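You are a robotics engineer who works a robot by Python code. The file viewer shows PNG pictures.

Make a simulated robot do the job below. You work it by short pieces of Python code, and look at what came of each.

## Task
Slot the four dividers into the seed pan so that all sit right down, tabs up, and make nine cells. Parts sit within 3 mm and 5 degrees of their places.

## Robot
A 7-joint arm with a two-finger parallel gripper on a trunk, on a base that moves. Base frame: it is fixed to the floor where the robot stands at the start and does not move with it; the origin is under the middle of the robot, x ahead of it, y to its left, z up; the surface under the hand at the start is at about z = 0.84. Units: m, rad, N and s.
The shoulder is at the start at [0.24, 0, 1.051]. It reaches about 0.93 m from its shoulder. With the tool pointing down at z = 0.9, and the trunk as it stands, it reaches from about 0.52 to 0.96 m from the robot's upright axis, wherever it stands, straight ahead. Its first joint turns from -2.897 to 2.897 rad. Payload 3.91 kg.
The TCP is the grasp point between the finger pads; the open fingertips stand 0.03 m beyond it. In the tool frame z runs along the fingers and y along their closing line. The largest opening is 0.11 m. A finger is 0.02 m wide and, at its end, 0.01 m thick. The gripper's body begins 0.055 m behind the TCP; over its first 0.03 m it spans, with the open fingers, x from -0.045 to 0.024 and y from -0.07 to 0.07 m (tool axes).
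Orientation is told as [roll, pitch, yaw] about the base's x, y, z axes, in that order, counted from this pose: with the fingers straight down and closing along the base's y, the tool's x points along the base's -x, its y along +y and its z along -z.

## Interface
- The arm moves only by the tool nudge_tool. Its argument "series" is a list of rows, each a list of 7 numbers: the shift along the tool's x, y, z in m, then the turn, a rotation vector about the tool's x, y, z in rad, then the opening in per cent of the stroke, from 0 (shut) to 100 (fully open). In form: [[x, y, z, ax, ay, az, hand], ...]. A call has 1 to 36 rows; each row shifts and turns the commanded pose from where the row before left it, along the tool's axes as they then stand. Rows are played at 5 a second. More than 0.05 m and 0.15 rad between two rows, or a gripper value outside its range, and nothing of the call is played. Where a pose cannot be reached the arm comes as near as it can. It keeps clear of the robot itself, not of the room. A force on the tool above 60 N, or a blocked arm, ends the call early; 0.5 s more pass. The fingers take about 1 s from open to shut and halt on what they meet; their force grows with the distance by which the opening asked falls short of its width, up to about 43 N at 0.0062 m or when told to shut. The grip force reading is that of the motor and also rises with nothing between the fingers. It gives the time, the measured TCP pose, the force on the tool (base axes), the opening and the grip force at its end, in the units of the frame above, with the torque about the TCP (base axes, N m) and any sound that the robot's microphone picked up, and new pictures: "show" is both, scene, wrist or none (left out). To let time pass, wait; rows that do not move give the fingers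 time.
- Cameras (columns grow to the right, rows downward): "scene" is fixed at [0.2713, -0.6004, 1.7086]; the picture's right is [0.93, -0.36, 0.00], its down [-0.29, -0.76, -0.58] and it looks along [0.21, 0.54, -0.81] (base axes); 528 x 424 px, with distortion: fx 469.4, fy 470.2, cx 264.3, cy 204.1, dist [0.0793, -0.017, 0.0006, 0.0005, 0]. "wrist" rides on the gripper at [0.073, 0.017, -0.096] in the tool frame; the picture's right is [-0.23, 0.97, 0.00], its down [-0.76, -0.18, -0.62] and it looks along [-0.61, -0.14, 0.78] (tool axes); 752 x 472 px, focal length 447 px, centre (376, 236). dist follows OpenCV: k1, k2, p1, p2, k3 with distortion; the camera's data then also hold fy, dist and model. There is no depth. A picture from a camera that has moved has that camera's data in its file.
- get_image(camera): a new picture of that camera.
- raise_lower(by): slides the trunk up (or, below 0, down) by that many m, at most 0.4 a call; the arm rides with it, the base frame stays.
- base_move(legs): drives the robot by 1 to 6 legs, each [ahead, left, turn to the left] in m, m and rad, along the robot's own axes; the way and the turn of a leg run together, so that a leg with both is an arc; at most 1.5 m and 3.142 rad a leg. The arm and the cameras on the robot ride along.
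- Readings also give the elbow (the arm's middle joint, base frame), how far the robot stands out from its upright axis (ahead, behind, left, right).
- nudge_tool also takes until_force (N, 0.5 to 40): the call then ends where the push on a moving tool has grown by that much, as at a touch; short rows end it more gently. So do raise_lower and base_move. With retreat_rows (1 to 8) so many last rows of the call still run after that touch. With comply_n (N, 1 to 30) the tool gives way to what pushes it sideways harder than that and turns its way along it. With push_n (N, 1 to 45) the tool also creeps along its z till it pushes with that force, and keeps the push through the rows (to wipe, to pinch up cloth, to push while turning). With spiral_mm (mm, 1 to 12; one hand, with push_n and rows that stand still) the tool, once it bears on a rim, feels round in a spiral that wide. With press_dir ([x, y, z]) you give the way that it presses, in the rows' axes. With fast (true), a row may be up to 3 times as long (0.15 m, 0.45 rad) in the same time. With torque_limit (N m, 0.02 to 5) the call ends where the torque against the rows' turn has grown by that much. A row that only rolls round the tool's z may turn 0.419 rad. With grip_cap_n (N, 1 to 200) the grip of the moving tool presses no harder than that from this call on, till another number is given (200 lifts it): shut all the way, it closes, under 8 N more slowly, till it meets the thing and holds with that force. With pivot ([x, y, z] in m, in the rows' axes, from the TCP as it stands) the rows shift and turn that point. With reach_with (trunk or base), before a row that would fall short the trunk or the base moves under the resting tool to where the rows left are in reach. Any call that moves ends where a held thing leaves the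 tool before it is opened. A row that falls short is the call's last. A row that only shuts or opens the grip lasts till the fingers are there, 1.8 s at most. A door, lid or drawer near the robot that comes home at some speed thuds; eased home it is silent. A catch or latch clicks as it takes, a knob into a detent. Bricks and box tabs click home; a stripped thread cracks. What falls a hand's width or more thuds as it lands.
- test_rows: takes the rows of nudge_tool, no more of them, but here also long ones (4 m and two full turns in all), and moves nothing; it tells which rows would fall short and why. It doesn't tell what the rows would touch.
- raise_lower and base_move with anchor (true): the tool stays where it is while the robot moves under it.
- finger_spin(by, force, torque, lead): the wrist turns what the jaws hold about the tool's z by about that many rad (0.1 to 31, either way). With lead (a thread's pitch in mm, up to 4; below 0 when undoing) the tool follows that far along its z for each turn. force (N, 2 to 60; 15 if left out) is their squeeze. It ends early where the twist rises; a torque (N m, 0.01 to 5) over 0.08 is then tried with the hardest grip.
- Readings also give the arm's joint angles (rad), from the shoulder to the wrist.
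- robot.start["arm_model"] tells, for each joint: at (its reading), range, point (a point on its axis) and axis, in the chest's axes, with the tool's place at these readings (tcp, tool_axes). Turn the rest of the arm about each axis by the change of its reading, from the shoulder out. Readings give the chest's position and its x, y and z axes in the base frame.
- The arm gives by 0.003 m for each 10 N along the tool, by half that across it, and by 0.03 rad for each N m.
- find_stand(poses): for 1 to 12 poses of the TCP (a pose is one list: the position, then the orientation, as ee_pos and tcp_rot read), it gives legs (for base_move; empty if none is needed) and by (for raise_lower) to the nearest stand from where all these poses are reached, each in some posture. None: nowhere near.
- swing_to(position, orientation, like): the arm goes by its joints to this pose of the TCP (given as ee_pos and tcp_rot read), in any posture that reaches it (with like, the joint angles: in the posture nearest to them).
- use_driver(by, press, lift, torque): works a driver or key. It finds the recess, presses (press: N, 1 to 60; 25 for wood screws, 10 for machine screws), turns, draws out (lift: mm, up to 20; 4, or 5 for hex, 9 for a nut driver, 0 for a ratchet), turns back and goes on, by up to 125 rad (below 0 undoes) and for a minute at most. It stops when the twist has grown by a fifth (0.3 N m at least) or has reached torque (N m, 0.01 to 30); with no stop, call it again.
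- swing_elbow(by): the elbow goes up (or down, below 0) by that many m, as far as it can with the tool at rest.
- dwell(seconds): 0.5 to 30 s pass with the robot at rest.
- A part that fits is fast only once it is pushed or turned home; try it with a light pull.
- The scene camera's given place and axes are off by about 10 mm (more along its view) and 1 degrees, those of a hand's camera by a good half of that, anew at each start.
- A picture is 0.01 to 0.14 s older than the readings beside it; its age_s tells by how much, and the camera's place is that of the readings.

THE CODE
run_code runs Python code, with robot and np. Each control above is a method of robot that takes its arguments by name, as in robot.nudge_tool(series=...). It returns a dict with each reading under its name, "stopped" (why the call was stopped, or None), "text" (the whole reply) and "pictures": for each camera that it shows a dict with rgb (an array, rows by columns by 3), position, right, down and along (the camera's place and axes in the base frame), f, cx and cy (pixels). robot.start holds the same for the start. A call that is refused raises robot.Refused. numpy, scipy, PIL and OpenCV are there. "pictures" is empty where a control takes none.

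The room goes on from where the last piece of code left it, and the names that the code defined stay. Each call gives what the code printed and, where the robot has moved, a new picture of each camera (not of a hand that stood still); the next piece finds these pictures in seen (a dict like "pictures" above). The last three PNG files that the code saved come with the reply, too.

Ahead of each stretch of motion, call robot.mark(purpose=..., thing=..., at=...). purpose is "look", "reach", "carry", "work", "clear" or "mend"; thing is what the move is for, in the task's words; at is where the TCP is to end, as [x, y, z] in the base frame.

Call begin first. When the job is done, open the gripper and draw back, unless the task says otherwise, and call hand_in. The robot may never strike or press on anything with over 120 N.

Request:
begin()

```text
The code runs in /workdir/runs/start0.
clock: 0.0
ee_pos: [0.3864, -0.2881, 1.124]
tcp_rot: [0.001, -0.001, 0.0]
wrist_force: [-0.3, 0.9, 0.3]
moment: [0.01, 0.01, 0.0]
opening: 0.11
gripper_force: 0.1
joint angles: [-0.082, 1.948, 0.953, 2.08, 0.915, 1.866, 0.922]
elbow: [0.5651, -0.0016, 1.2045]
trunk travel left (down, up): [-0.566, 0.116]
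robot x, y, heading: [0.0012, -0.001, -0.003]
stands out: [0.646, 0.34, 0.34, 0.358]
chest position: [0.1402, 0.0, 1.0506]
chest axes: [[1.0, 0.0, 0.0], [0.0, 1.0, 0.0], [0.0, 0.0, 1.0]]
at 0 s; pictures: scene, wrist
```

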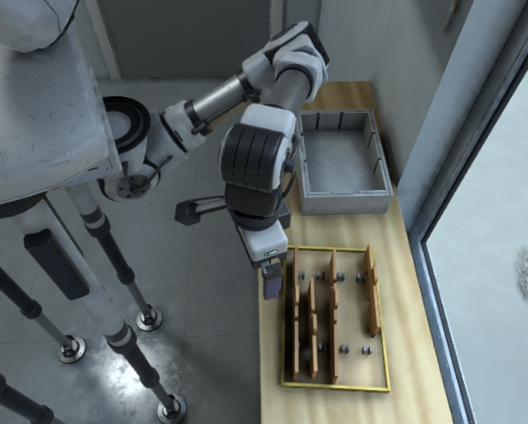

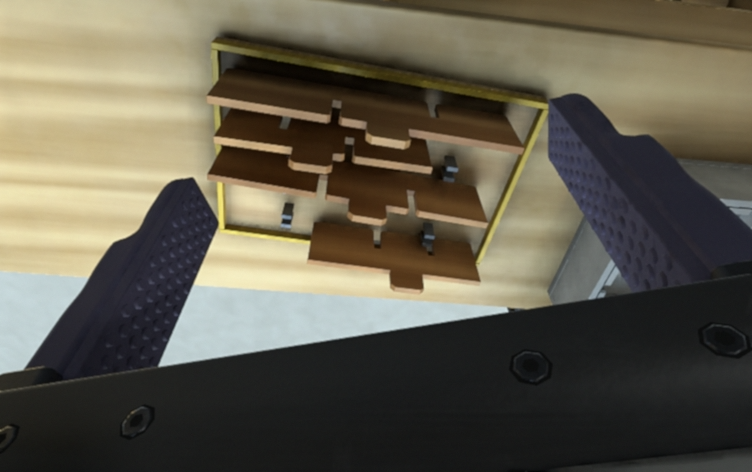

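```python
import cv2, json
from PIL import Image
s=robot.start
print({k:v for k,v in s.items() if k not in('pictures','text')})
for c,p in s['pictures'].items():
    print(c,{k:v for k,v in p.items() if k!='rgb'})
P0=s['pictures']
def crop(p,x0,y0,x1,y1,k,name,gamma=1.0):
    im=p['rgb'][y0:y1,x0:x1]
    im=cv2.resize(im,None,fx=k,fy=k,interpolation=cv2.INTER_CUBIC)
    if gamma!=1: im=(255*(im/255.)**gamma).astype(np.uint8)
    Image.fromarray(im).save(name)
crop(P0['scene'],270,230,410,400,7,'a.png',0.8)
crop(P0['scene'],280,95,410,225,8,'b.png',0.8)
crop(P0['wrist'],190,20,570,310,3,'c.png',0.7)
```

```text
{'stopped': None, 'clock': 0.0, 'ee_pos': [0.3864, -0.2881, 1.124], 'tcp_rot': [0.001, -0.001, 0.0], 'wrist_force': [-0.3, 0.9, 0.3], 'moment': [0.01, 0.01, 0.0], 'opening': 0.11, 'gripper_force': 0.1, 'joint angles': [-0.082, 1.948, 0.953, 2.08, 0.915, 1.866, 0.922], 'elbow': [0.5651, -0.0016, 1.2045], 'trunk travel left (down, up)': [-0.566, 0.116], 'robot x, y, heading': [0.0012, -0.001, -0.003], 'stands out': [0.646, 0.34, 0.34, 0.358], 'chest position': [0.1402, 0.0, 1.0506], 'chest axes': [[1.0, 0.0, 0.0], [0.0, 1.0, 0.0], [0.0, 0.0, 1.0]], 'arm_model': {'at': [-0.08273, 1.94779, 0.95208, 2.08026, 0.91385, 1.86628, 0.92066], 'range': [[-2.86234, 2.86234], [-1.15192, 2.16421], [-2.56563, 2.56563], [0.03491, 2.56563], [-2.86234, 2.86234], [-2.00713, 2.00713], [-3.00197, 3.00197]], 'point': [[0.1, 0.0, 0.1], [0.1, 0.0, 0.0], [0.2001, 0.0083, 0.0398], [0.4284, -0.0016, 0.1515], [0.3878, -0.1012, 0.2057], [0.2461, -0.2877, 0.277], [0.2461, -0.2877, 0.207]], 'axis': [[0.0, 0.0, -1.0], [0.0827, -0.9966, 0.0], [0.9266, 0.0769, 0.3681], [0.3468, -0.5532, -0.7575], [-0.5788, -0.7617, 0.2913], [0.7962, -0.605, 0.0001], [0.0, -0.0001, -1.0]], 'slides': [False, False, False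, False, False, False, False], 'tcp': [0.2461, -0.2877, 0.072], 'tool_axes': [[-1.0, -0.0003, 0.0], [-0.0003, 1.0, -0.0001], [0.0, -0.0001, -1.0]]}}
scene {'position': array([ 0.2713, -0.6004,  1.7086]), 'right': array([ 0.9337, -0.3581,  0.    ]), 'down': array([-0.2915, -0.7599, -0.581 ]), 'along': array([ 0.2081,  0.5425, -0.8139]), 'f': 469.4, 'cx': 264.3, 'cy': 204.1, 'fy': 470.2, 'dist': array([ 0.0793, -0.017 ,  0.0006,  0.0005,  0.    ]), 'model': 'radial', 'age_s': 0.116}
wrist {'position': array([ 0.3132, -0.2715,  1.2186]), 'right': array([ 0.2263,  0.9741, -0.    ]), 'down': array([ 0.7618, -0.177 ,  0.6231]), 'along': array([ 0.607, -0.141, -0.782]), 'f': 446.8, 'cx': 376.0, 'cy': 236.0, 'age_s': 0.046}
at 0 s; pictures: a.png, b.png, c.png
```

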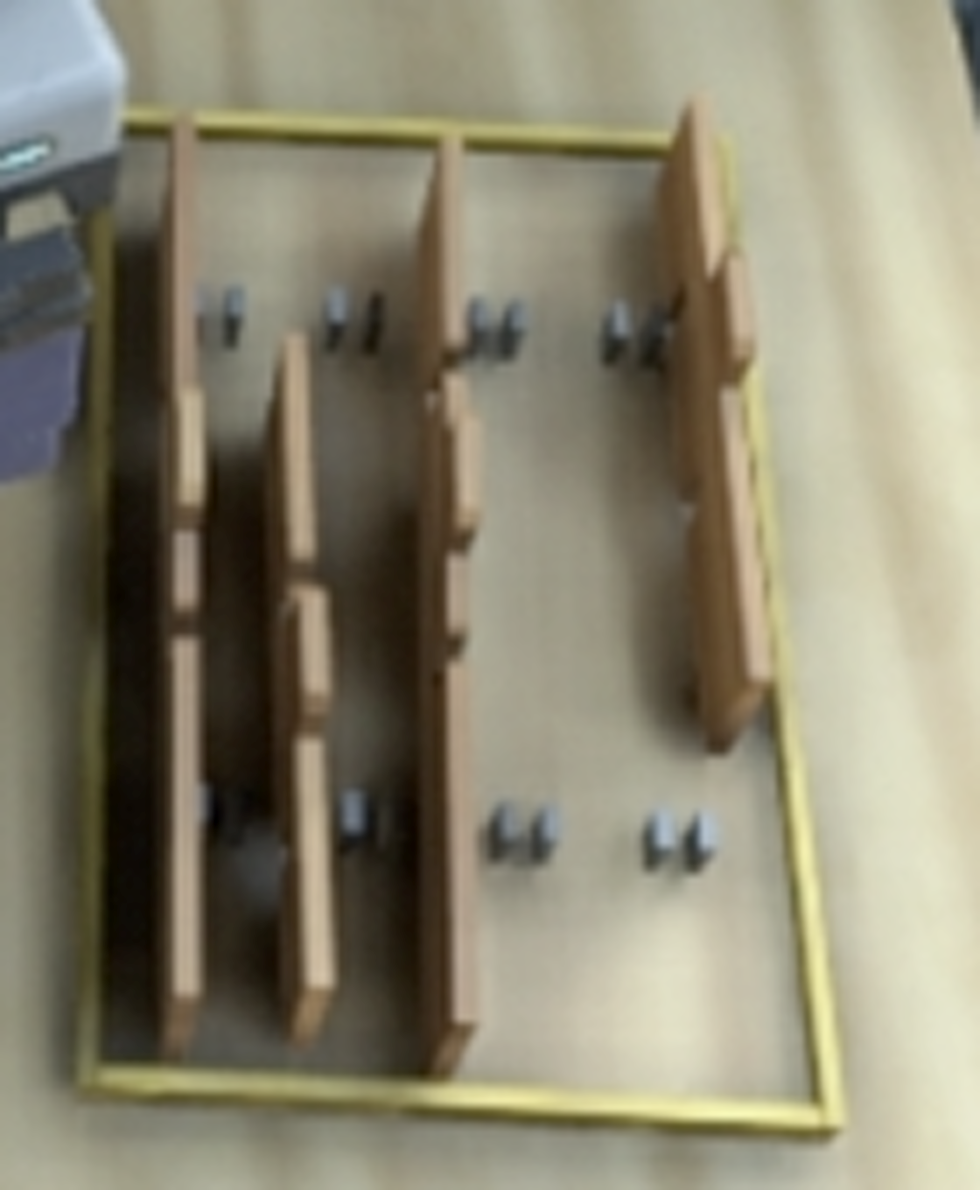

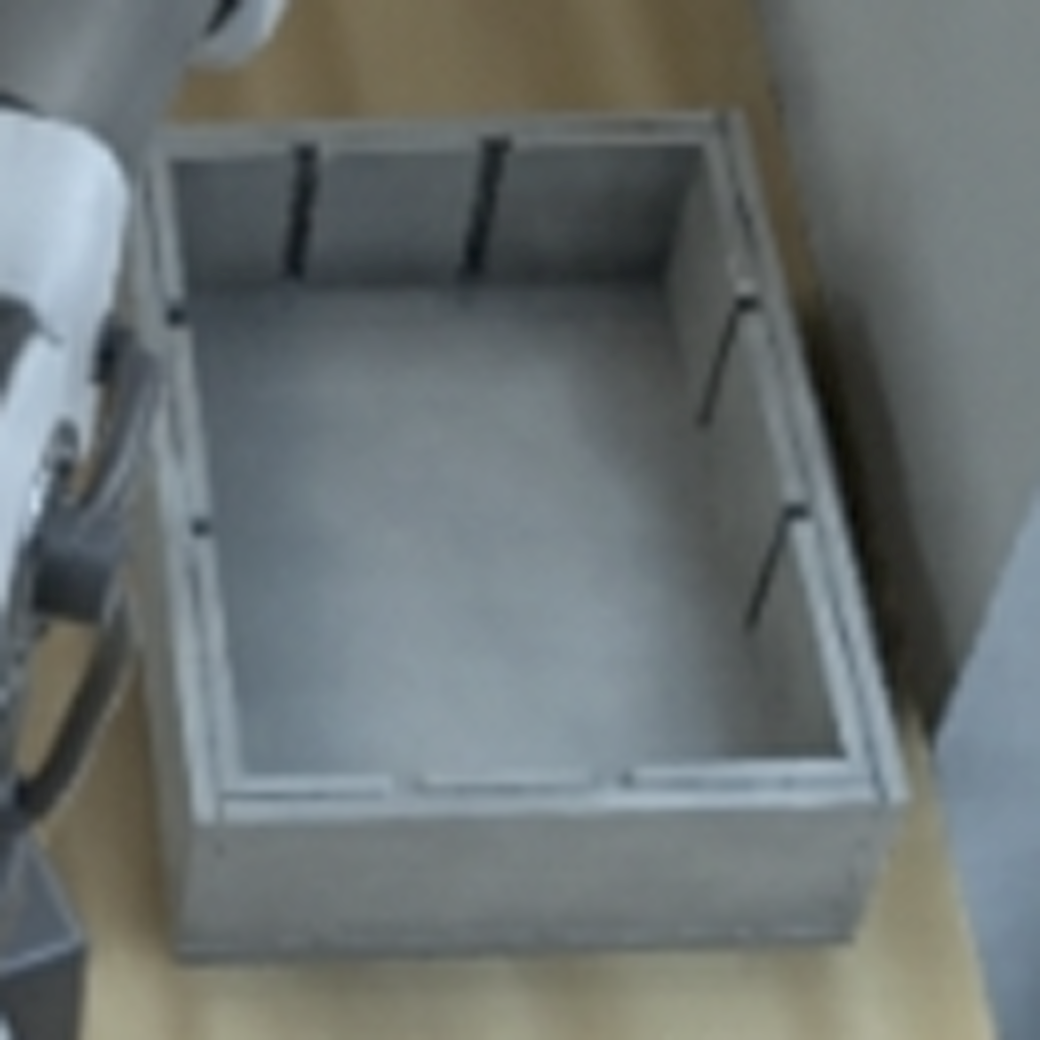

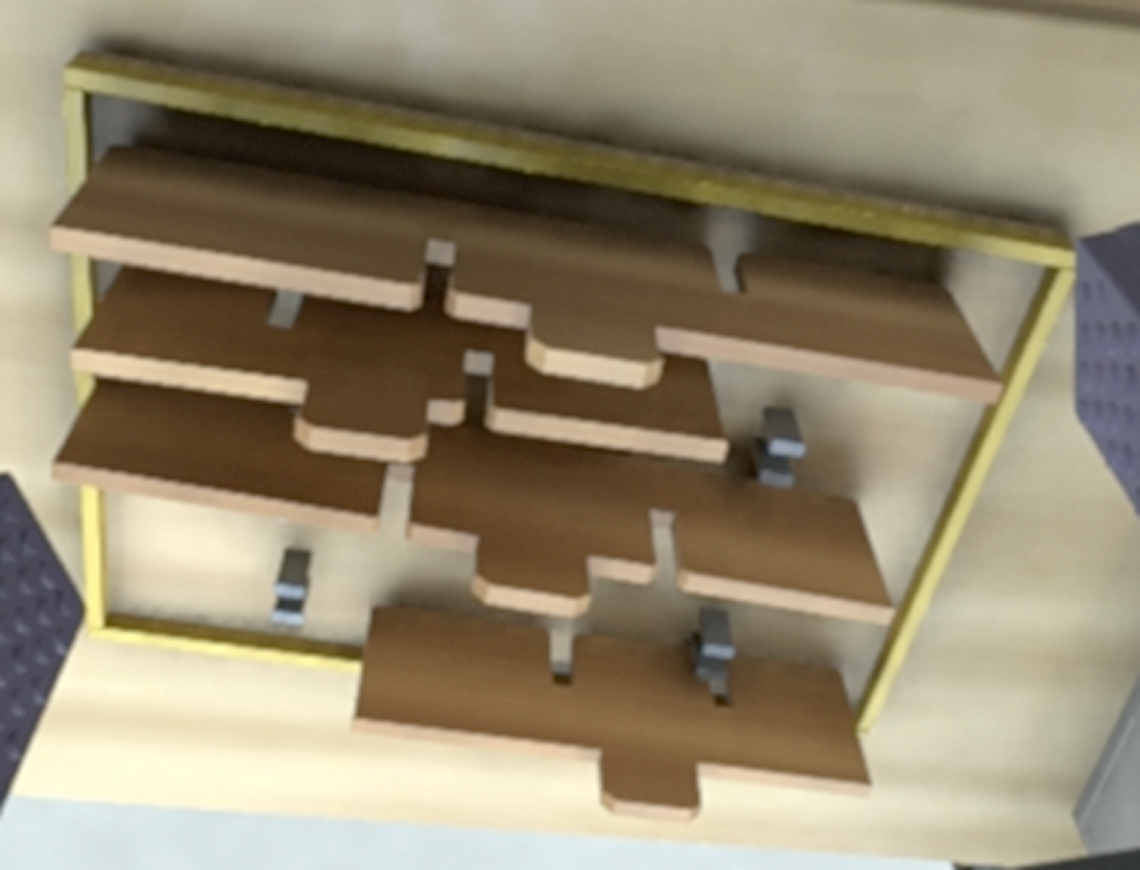

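```python
from scipy.spatial.transform import Rotation as Rot
from scipy.optimize import least_squares
def camR(p): return np.array([p['right'],p['down'],p['along']]).T
def ray(p,u,v):
    K=np.array([[p['f'],0,p['cx']],[0,p.get('fy',p['f']),p['cy']],[0,0,1]])
    d=p.get('dist',np.zeros(5))
    x=cv2.undistortPoints(np.array([[[u,v]]],float),K,np.array(d,float))[0,0]
    r=camR(p)@np.array([x[0],x[1],1]); return r/np.linalg.norm(r)
def onz(p,u,v,z):
    r=ray(p,u,v); o=np.array(p['position']); return o+r*(z-o[2])/r[2]
def proj(p,X):
    X=np.atleast_2d(X); c=(X-p['position'])@camR(p)
    x=c[:,0]/c[:,2]; y=c[:,1]/c[:,2]
    d=p.get('dist',np.zeros(5)); r2=x*x+y*y
    k=1+d[0]*r2+d[1]*r2*r2+d[4]*r2**3
    xd=x*k+2*d[2]*x*y+d[3]*(r2+2*x*x); yd=y*k+d[2]*(r2+2*y*y)+2*d[3]*x*y
    return np.c_[p['f']*xd+p['cx'],p.get('fy',p['f'])*yd+p['cy']]
def tri(obs):
    A=np.zeros((3,3));b=np.zeros(3);L=[]
    for p,u,v in obs:
        r=ray(p,u,v);M=np.eye(3)-np.outer(r,r);A+=M;b+=M@p['position'];L.append((M,p['position']))
    X=np.linalg.solve(A,b); return X,max(np.linalg.norm(M@(X-o)) for M,o in L)
np.set_printoptions(precision=4,suppress=True,linewidth=160)
S,W=P0['scene'],P0['wrist']
def un(x0,y0,k): return lambda u,v:(x0+(u+.5)/k-.5,y0+(v+.5)/k-.5)
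a=un(270,230,7);b=un(280,95,8);c=un(190,20,3)
pairs={'trayNL':((88,1075),(75,68)),'trayNR':((835,1118),(96,632)),'trayFR':((727,138),(866,728)),
'A-':((183,995),(53,238)),'A+':((184,118),(999,391)),
'B-':((316,988),(74,360)),'B+':((294,337),(726,452)),
'C-':((462,1022),(55,470)),'C+':((451,135),(892,613)),
'D-':((757,680),(355,723)),'D+':((699,95),(870,788))}
for k,(s_,w_) in pairs.items():
    print(k,*tri([(S,*a(*s_)),(W,*c(*w_))]))
for k,q in {'NL':(195,820),'NR':(905,802),'FR':(740,112),'FL':(140,130)}.items():
    print(k,[onz(S,*b(*q),z) for z in(0.90,0.91,0.92)])
print(onz(S,*b(178,962),.84),onz(S,*b(853,942),.84))
```

```text
trayNL [ 0.3772 -0.4054  0.8798] 0.0011701168611719433
trayNR [ 0.5406 -0.4771  0.8762] 0.0021842689826717067
trayFR [ 0.6485 -0.2332  0.8703] 0.006486724951012457
A- [ 0.3996 -0.4079  0.9266] 4.757909497260003e-05
A+ [ 0.4877 -0.2002  0.9309] 0.004459764460946184
B- [ 0.4289 -0.4172  0.9254] 0.00024096918009507
B+ [ 0.49   -0.2678  0.9282] 0.0029056529914124204
C- [ 0.4568 -0.4358  0.9245] 0.0007683694832796531
C+ [ 0.5551 -0.2286  0.9243] 0.005308988631785864
D- [ 0.5596 -0.3892  0.9222] 0.002494750782635551
D+ [ 0.6264 -0.2396  0.9197] 0.005451174699839
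NL [array([ 0.5638, -0.0745,  0.9   ]), array([ 0.5602, -0.081 ,  0.91  ]), array([ 0.5565, -0.0875,  0.92  ])]
NR [array([ 0.7425, -0.1368,  0.9   ]), array([ 0.7367, -0.1425,  0.91  ]), array([ 0.7309, -0.1482,  0.92  ])]
FR [array([0.8281, 0.1125, 0.9   ]), array([0.8212, 0.1037, 0.91  ]), array([0.8143, 0.0949, 0.92  ])]
FL [array([0.6538, 0.1722, 0.9   ]), array([0.6491, 0.1627, 0.91  ]), array([0.6444, 0.1531, 0.92  ])]
[ 0.5612 -0.0789  0.84  ] [ 0.7395 -0.1399  0.84  ]
at 0 s; pictures: none, as the robot has not moved
```

```python
zt=0.915
def frac(pts,z,cam=W,f=c):
    X=np.array([onz(cam,*f(*q),z) for q in pts]); d=X[-1]-X[0];L=np.linalg.norm(d);d/=L
    return ((X-X[0])@d*1000).round(1),np.degrees(np.arctan2(d[1],d[0])),X[0],d
def onplane(p,u,v,X0,d):
    n=np.array([-d[1],d[0],0]);r=ray(p,u,v);o=p['position'];X=o+r*((X0-o)@n)/(r@n);return (X-X0)@d*1000,(X[2]-X0[2])*1000
T={'A':([(54,226),(421,285),(448,289),(1000,381)],[(112,146),(427,240),(454,243),(720,292),(740,293),(712,250),(740,254),(936,284),(529,305),(657,326),(527,335),(662,358),(540,346),(648,363)]),
'B':([(75,347),(463,402),(490,406),(727,443)],[(122,268),(270,325),(292,328),(280,289),(304,291),(466,351),(492,353),(306,381),(428,400)]),
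'C':([(56,461),(378,513),(409,519),(654,562),(679,567),(892,606)],[(98,380),(855,500),(388,463),(413,465),(651,511),(673,513),(476,536),(590,556)]),
'D':([(356,717),(870,783)],[(372,606),(838,673),(552,683),(572,684),(713,703),(731,705),(601,750),(697,763)])}
for k,(top,oth) in T.items():
    f_,ang,X0,d=frac(top,zt);print(k,f_,ang,X0)
    print(np.array([onplane(W,*c(*q),X0,d) for q in oth]).round(1).T)
for k,pts in {'near':[(243,775),(408,778),(613,772),(848,760)],'far':[(172,158),(306,150),(496,143),(706,143)],'left':[(243,775),(200,527),(176,316),(172,158)],'right':[(848,760),(797,511),(746,303),(706,143)]}.items():
    print(k,frac(pts,0.91,S,b))
```

```text
A [  0.   85.2  91.7 230.5] 67.03679827186279 [ 0.4005 -0.4118  0.915 ]
[[ -1.1  84.5  91.4 161.1 166.6 161.5 169.6 227.  111.3 142.8 111.2 143.  114.2 139.4]
 [-55.6 -28.3 -29.2 -26.4 -27.9 -54.5 -55.1 -57.7   0.7   0.7  17.1  17.7  21.7  21.5]]
B [  0.   95.8 102.7 164.4] 67.52116783124168 [ 0.4296 -0.4206  0.915 ]
[[ -0.7  42.9  48.6  41.8  48.3  95.  102.1  56.4  87. ]
 [-48.1 -27.5 -27.7 -50.2 -51.3 -29.6 -30.8  -0.    0.5]]
C [  0.   84.1  92.5 160.4 167.6 230. ] 65.10364309007201 [ 0.4582 -0.4397  0.915 ]
[[ -1.1 229.1  84.1  91.2 161.3 168.  110.9 142.5]
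 [-44.8 -55.5 -28.1 -29.4 -27.5 -28.6   1.    1.2]]
D [  0.  161.5] 67.0561658473378 [ 0.5606 -0.3919  0.915 ]
[[ -1.3 160.2  59.9  66.5 113.4 119.5  75.3 105.6]
 [-55.7 -54.1 -28.2 -29.  -28.9 -29.1   0.7   1. ]]
near (array([  0. ,  43.7,  98.1, 160.6]), np.float64(-19.24486603016498), array([ 0.5781, -0.072 ,  0.91  ]), array([ 0.9441, -0.3296,  0.    ]))
far (array([  0. ,  40.6,  98. , 160.9]), np.float64(-19.061540481098355), array([0.6534, 0.1482, 0.91  ]), array([ 0.9452, -0.3266,  0.    ]))
left (array([  0. ,  86.9, 167.7, 232.7]), np.float64(71.11915896567328), array([ 0.5781, -0.072 ,  0.91  ]), array([ 0.3236,  0.9462, -0.    ]))
right (array([  0. ,  87.2, 167. , 233.2]), np.float64(71.06396467329549), array([ 0.7297, -0.125 ,  0.91  ]), array([0.3245, 0.9459, 0.    ]))
at 0 s; pictures: none, as the robot has not moved
```

```python
R0=np.diag([-1.,1,-1])
def Ryaw(deg): return Rot.from_euler('z',deg,degrees=True).as_matrix()@R0
def Rread(r): return Rot.from_euler('xyz',r['tcp_rot']).as_matrix()@R0
AM=s['arm_model']
def fk(r):
    q=np.array(r['joint angles'])-np.array(AM['at'])
    Rm=np.eye(3);t=np.zeros(3)
    for i in range(7):
        ax=np.array(AM['axis'][i]);ax=ax/np.linalg.norm(ax);pt=np.array(AM['point'][i])
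        Ri=Rot.from_rotvec(ax*q[i]).as_matrix(); ti=pt-Ri@pt
        t=Rm@ti+t;Rm=Rm@Ri
    C=np.array(r['chest axes']).T
    return C@(Rm@np.array(AM['tcp'])+t)+r['chest position'],C@Rm@np.array(AM['tool_axes']).T
cmd={'p':np.array([0.3863,-0.2877,1.1226]),'R':Ryaw(0),'g':100.}
def mkrows(poses,st=None):
    st=st or cmd;p,Rm=st['p'],st['R'];rows=[]
    for P,Q,g in poses:
        rows.append([*(Rm.T@(P-p)),*Rot.from_matrix(Rm.T@Q).as_rotvec(),float(g)]);p,Rm=P,Q
    return [[float(x) for x in r] for r in rows]
def path(wps,step=0.035,rstep=0.12,blend=0.03,st=None,nmin=2):
    # wps: list of (p,R,g); corners rounded, eased at both ends
    st=st or cmd
    K=[(st['p'],st['R'],st['g'])]+[(np.array(p,float),Q,g) for p,Q,g in wps]
    V=np.array([[*p,*Rot.from_matrix(Q@st['R'].T).as_rotvec(),g] for p,Q,g in K])
    pts=[V[0]]
    for i in range(1,len(V)-1):
        l0=np.linalg.norm(V[i,:3]-V[i-1,:3]);l1=np.linalg.norm(V[i+1,:3]-V[i,:3])
        A_=V[i]+(V[i-1]-V[i])*min(.5,blend/max(l0,1e-9));B_=V[i]+(V[i+1]-V[i])*min(.5,blend/max(l1,1e-9))
        for t in np.linspace(0,1,12): pts.append((1-t)**2*A_+2*t*(1-t)*V[i]+t*t*B_)
    pts.append(V[-1]);pts=np.array(pts);d=np.diff(pts,axis=0)
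    cost=np.r_[0,np.cumsum(np.maximum(np.linalg.norm(d[:,:3],axis=1)/step,np.linalg.norm(d[:,3:6],axis=1)/rstep)+1e-9)]
    n=max(nmin,int(np.ceil(cost[-1])))
    while True:
        w=np.minimum(1,np.minimum(np.arange(1,n+1),np.arange(n,0,-1))/2.5)
        if cost[-1]*w.max()/w.sum()<=1:break
        n+=1
    sN=np.cumsum(w)/w.sum()*cost[-1]
    O=np.array([np.interp(sN,cost,pts[:,j]) for j in range(7)]).T
    return [(o[:3],Rot.from_rotvec(o[3:6]).as_matrix()@st['R'],o[6]) for o in O]
LOG=[s];VIEWS=[('start',P0['wrist'],s)];SC=[('start',P0['scene'],s)]
def brief(r):
    print('t',r['clock'],'stop:',r['stopped'],'pos',r['ee_pos'],'rot',r['tcp_rot'],'F',r['wrist_force'],'M',r['moment'],'open',r['opening'],'gf',r['gripper_force'])
def play(poses,tag=None,**kw):
    r=robot.nudge_tool(series=mkrows(poses),**kw)
    cmd['p'],cmd['R'],cmd['g']=poses[-1]
    LOG.append(r);brief(r)
    if tag: snap(tag,r)
    return r
def snap(tag,r=None):
    w=robot.get_image(camera='wrist');sc=robot.get_image(camera='scene')
    VIEWS.append((tag,w['pictures']['wrist'],r));SC.append((tag,sc['pictures']['scene'],r))
d2r=np.radians
poses=[[0.521,-0.327,0.91,0,0,d2r(65)],[0.66,0.04,0.91,0,0,d2r(71)],[0.463,-0.358,0.91,0,0,d2r(67)],[0.70,0.07,0.91,0,0,d2r(-19)],
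[0.457,-0.296,0.91,0,0,d2r(67)],[0.715,0.02,0.91,0,0,d2r(71)],[0.61,-0.31,0.91,0,0,d2r(-113)],[0.675,-0.01,0.91,0,0,d2r(-19)]]
print(robot.find_stand(poses=poses)['text'])
seq=[(np.array(p[:3])+[0,0,0.08],Ryaw(np.degrees(p[5])),30) for p in poses]
print(robot.test_rows(series=mkrows(seq))['text'])
```

```text
legs: []
by: 0.0
would fall short: row 8 (row 8: joint 2, 7 at its end (1 is at the shoulder); short by 0.208 m and 1.117 rad; another posture of the arm reaches the last pose; with reach_with the robot looks for a place from which the rows are in reach)
at 0 s; pictures: scene, wrist
```

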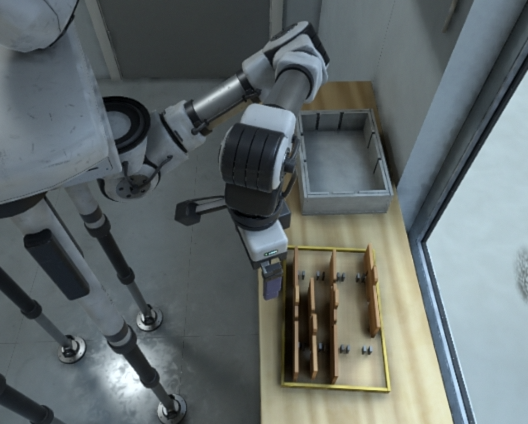

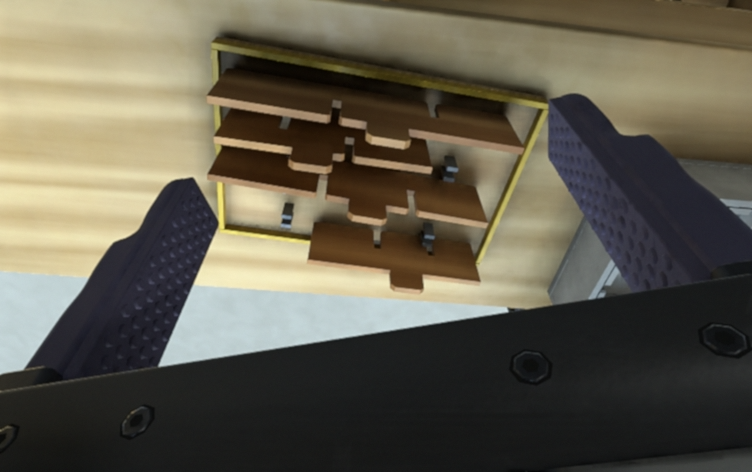

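```python
seq2=seq[:6]+[(np.array([0.66,-0.15,1.03]),Ryaw(-21),30)]+seq[6:]
print(robot.test_rows(series=mkrows(seq2))['text'])
for z in(0.92,0.925):print(onz(W,*c(531,602),z))
robot.mark(purpose='reach',thing='long divider with both slots up',at=[0.521,-0.327,0.915])
r=play(path([([0.455,-0.315,1.11],Ryaw(36),90)]),'in1')
print({k:v for k,v in VIEWS[-1][1].items() if k!='rgb'});print(fk(r));print(r['text'])
```

```text
would fall short: row 8, 9 (row 8: joint 6, 7 at its end (1 is at the shoulder); short by 0.054 m and 0.506 rad; another posture of the arm reaches the last pose; with reach_with the robot looks for a place from which the rows are in reach)
[ 0.527  -0.3291  0.92  ]
[ 0.5234 -0.3282  0.925 ]
t 1.8 stop: None pos [0.4552, -0.3159, 1.1101] rot [0.005, 0.001, 0.631] F [0.2, -0.4, -0.2] M [-0.01, 0.04, -0.01] open 0.0985 gf 0.0
{'position': array([ 0.387 , -0.3448,  1.2066]), 'right': array([-0.3912,  0.9203,  0.0056]), 'down': array([0.7218, 0.303 , 0.6223]), 'along': array([ 0.571 ,  0.2475, -0.7827]), 'f': 446.8, 'cx': 376.0, 'cy': 236.0, 'age_s': 0.04}
(array([ 0.4555, -0.3154,  1.1098]), array([[-0.807 , -0.5905, -0.0031],
       [-0.5905,  0.807 ,  0.006 ],
       [-0.001 ,  0.0066, -1.    ]]))
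clock: 1.8
ee_pos: [0.4552, -0.3159, 1.1101]
tcp_rot: [0.005, 0.001, 0.631]
wrist_force: [0.2, -0.4, -0.2]
moment: [-0.01, 0.04, -0.01]
opening: 0.0985
gripper_force: 0.0
joint angles: [-0.155, 2.023, 1.124, 1.939, 0.972, 1.782, 0.557]
elbow: [0.5566, 0.0148, 1.2199]
joints allow a turn about the tool's z of: [2.443, -3.665]
trunk travel left (down, up): [-0.566, 0.116]
robot x, y, heading: [0.0012, -0.001, -0.003]
stands out: [0.634, 0.34, 0.34, 0.375]
chest position: [0.1402, 0.0, 1.0506]
chest axes: [[1.0, 0.0, 0.0], [0.0, 1.0, 0.0], [0.0, 0.0, 1.0]]
at 2 s; pictures: scene, wrist
```

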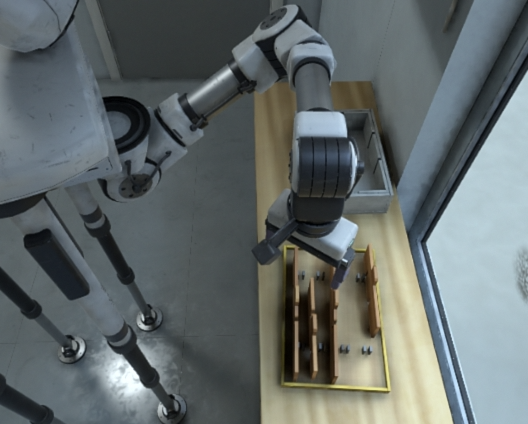

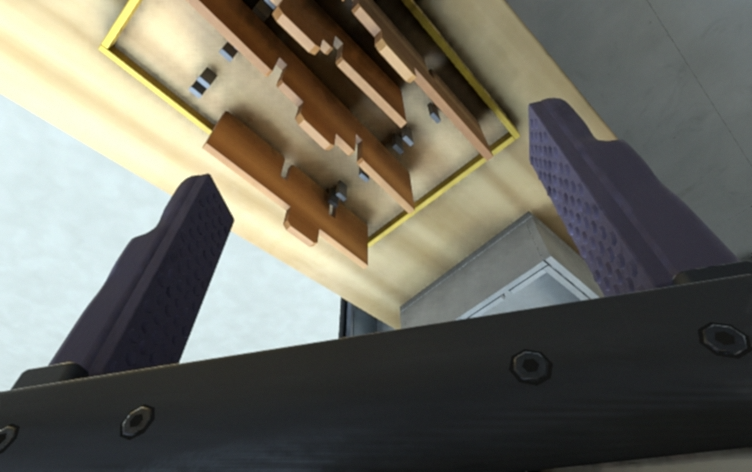

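```python
r=play(path([([0.518,-0.338,1.04],Ryaw(65),70)]),'in2')
print({k:v for k,v in VIEWS[-1][1].items() if k!='rgb'});print(fk(r));print(r['joint angles'])
crop(VIEWS[1][1],90,0,540,290,3,'a.png',0.8)
```

```text
t 3.5 stop: None pos [0.518, -0.3384, 1.0406] rot [0.002, -0.002, 1.138] F [0.1, 0.1, 0.5] M [0.03, 0.0, -0.03] open 0.0787 gf 0.0
{'position': array([ 0.4718, -0.3977,  1.1352]), 'right': array([-0.7886,  0.615 ,  0.0017]), 'down': array([0.4823, 0.6166, 0.6223]), 'along': array([ 0.3816,  0.4916, -0.7827]), 'f': 446.8, 'cx': 376.0, 'cy': 236.0, 'age_s': 0.027}
(array([ 0.5181, -0.3386,  1.0386]), array([[-0.4191, -0.9079, -0.0042],
       [-0.9079,  0.4191,  0.0018],
       [ 0.0001,  0.0045, -1.    ]]))
[-0.155, 1.977, 1.339, 1.888, 1.108, 1.649, 0.204]
at 3 s; pictures: scene, wrist, a.png
```

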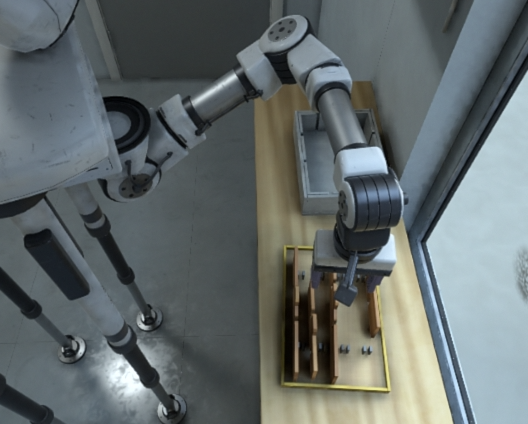

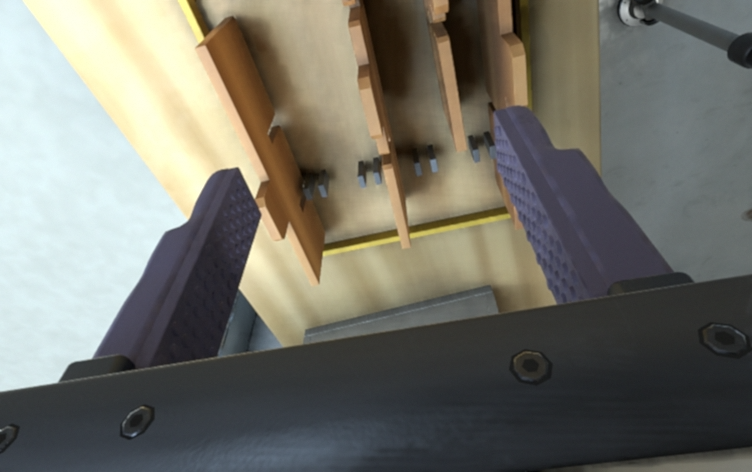

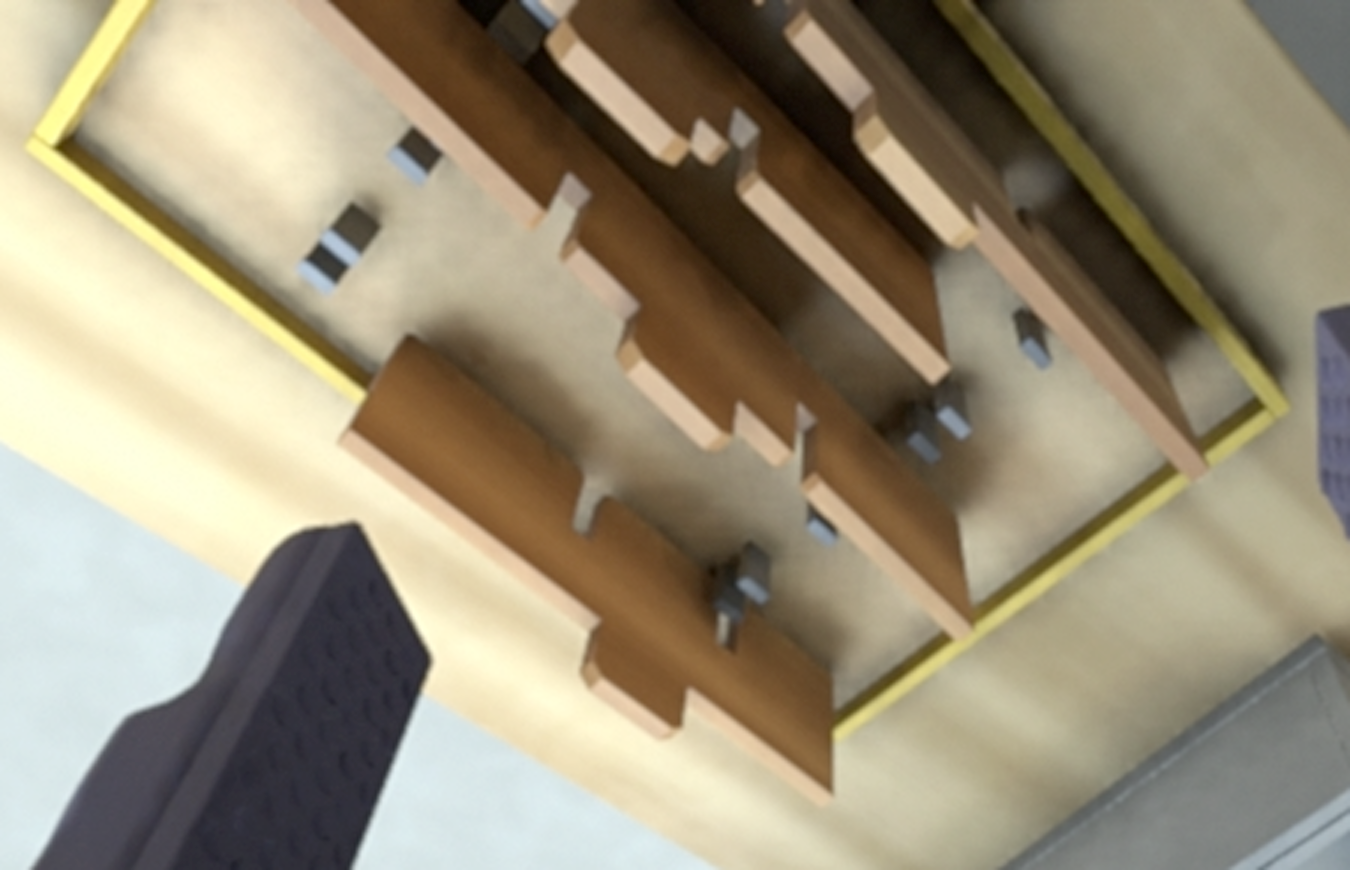

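```python
crop(VIEWS[2][1],170,0,570,340,3,'a.png',0.7)
crop(VIEWS[0][1],195,25,395,175,6,'b.png',0.6)
crop(VIEWS[0][1],295,170,495,300,6,'c.png',0.6)
```

```text
at 3 s; pictures: a.png, b.png, c.png
```

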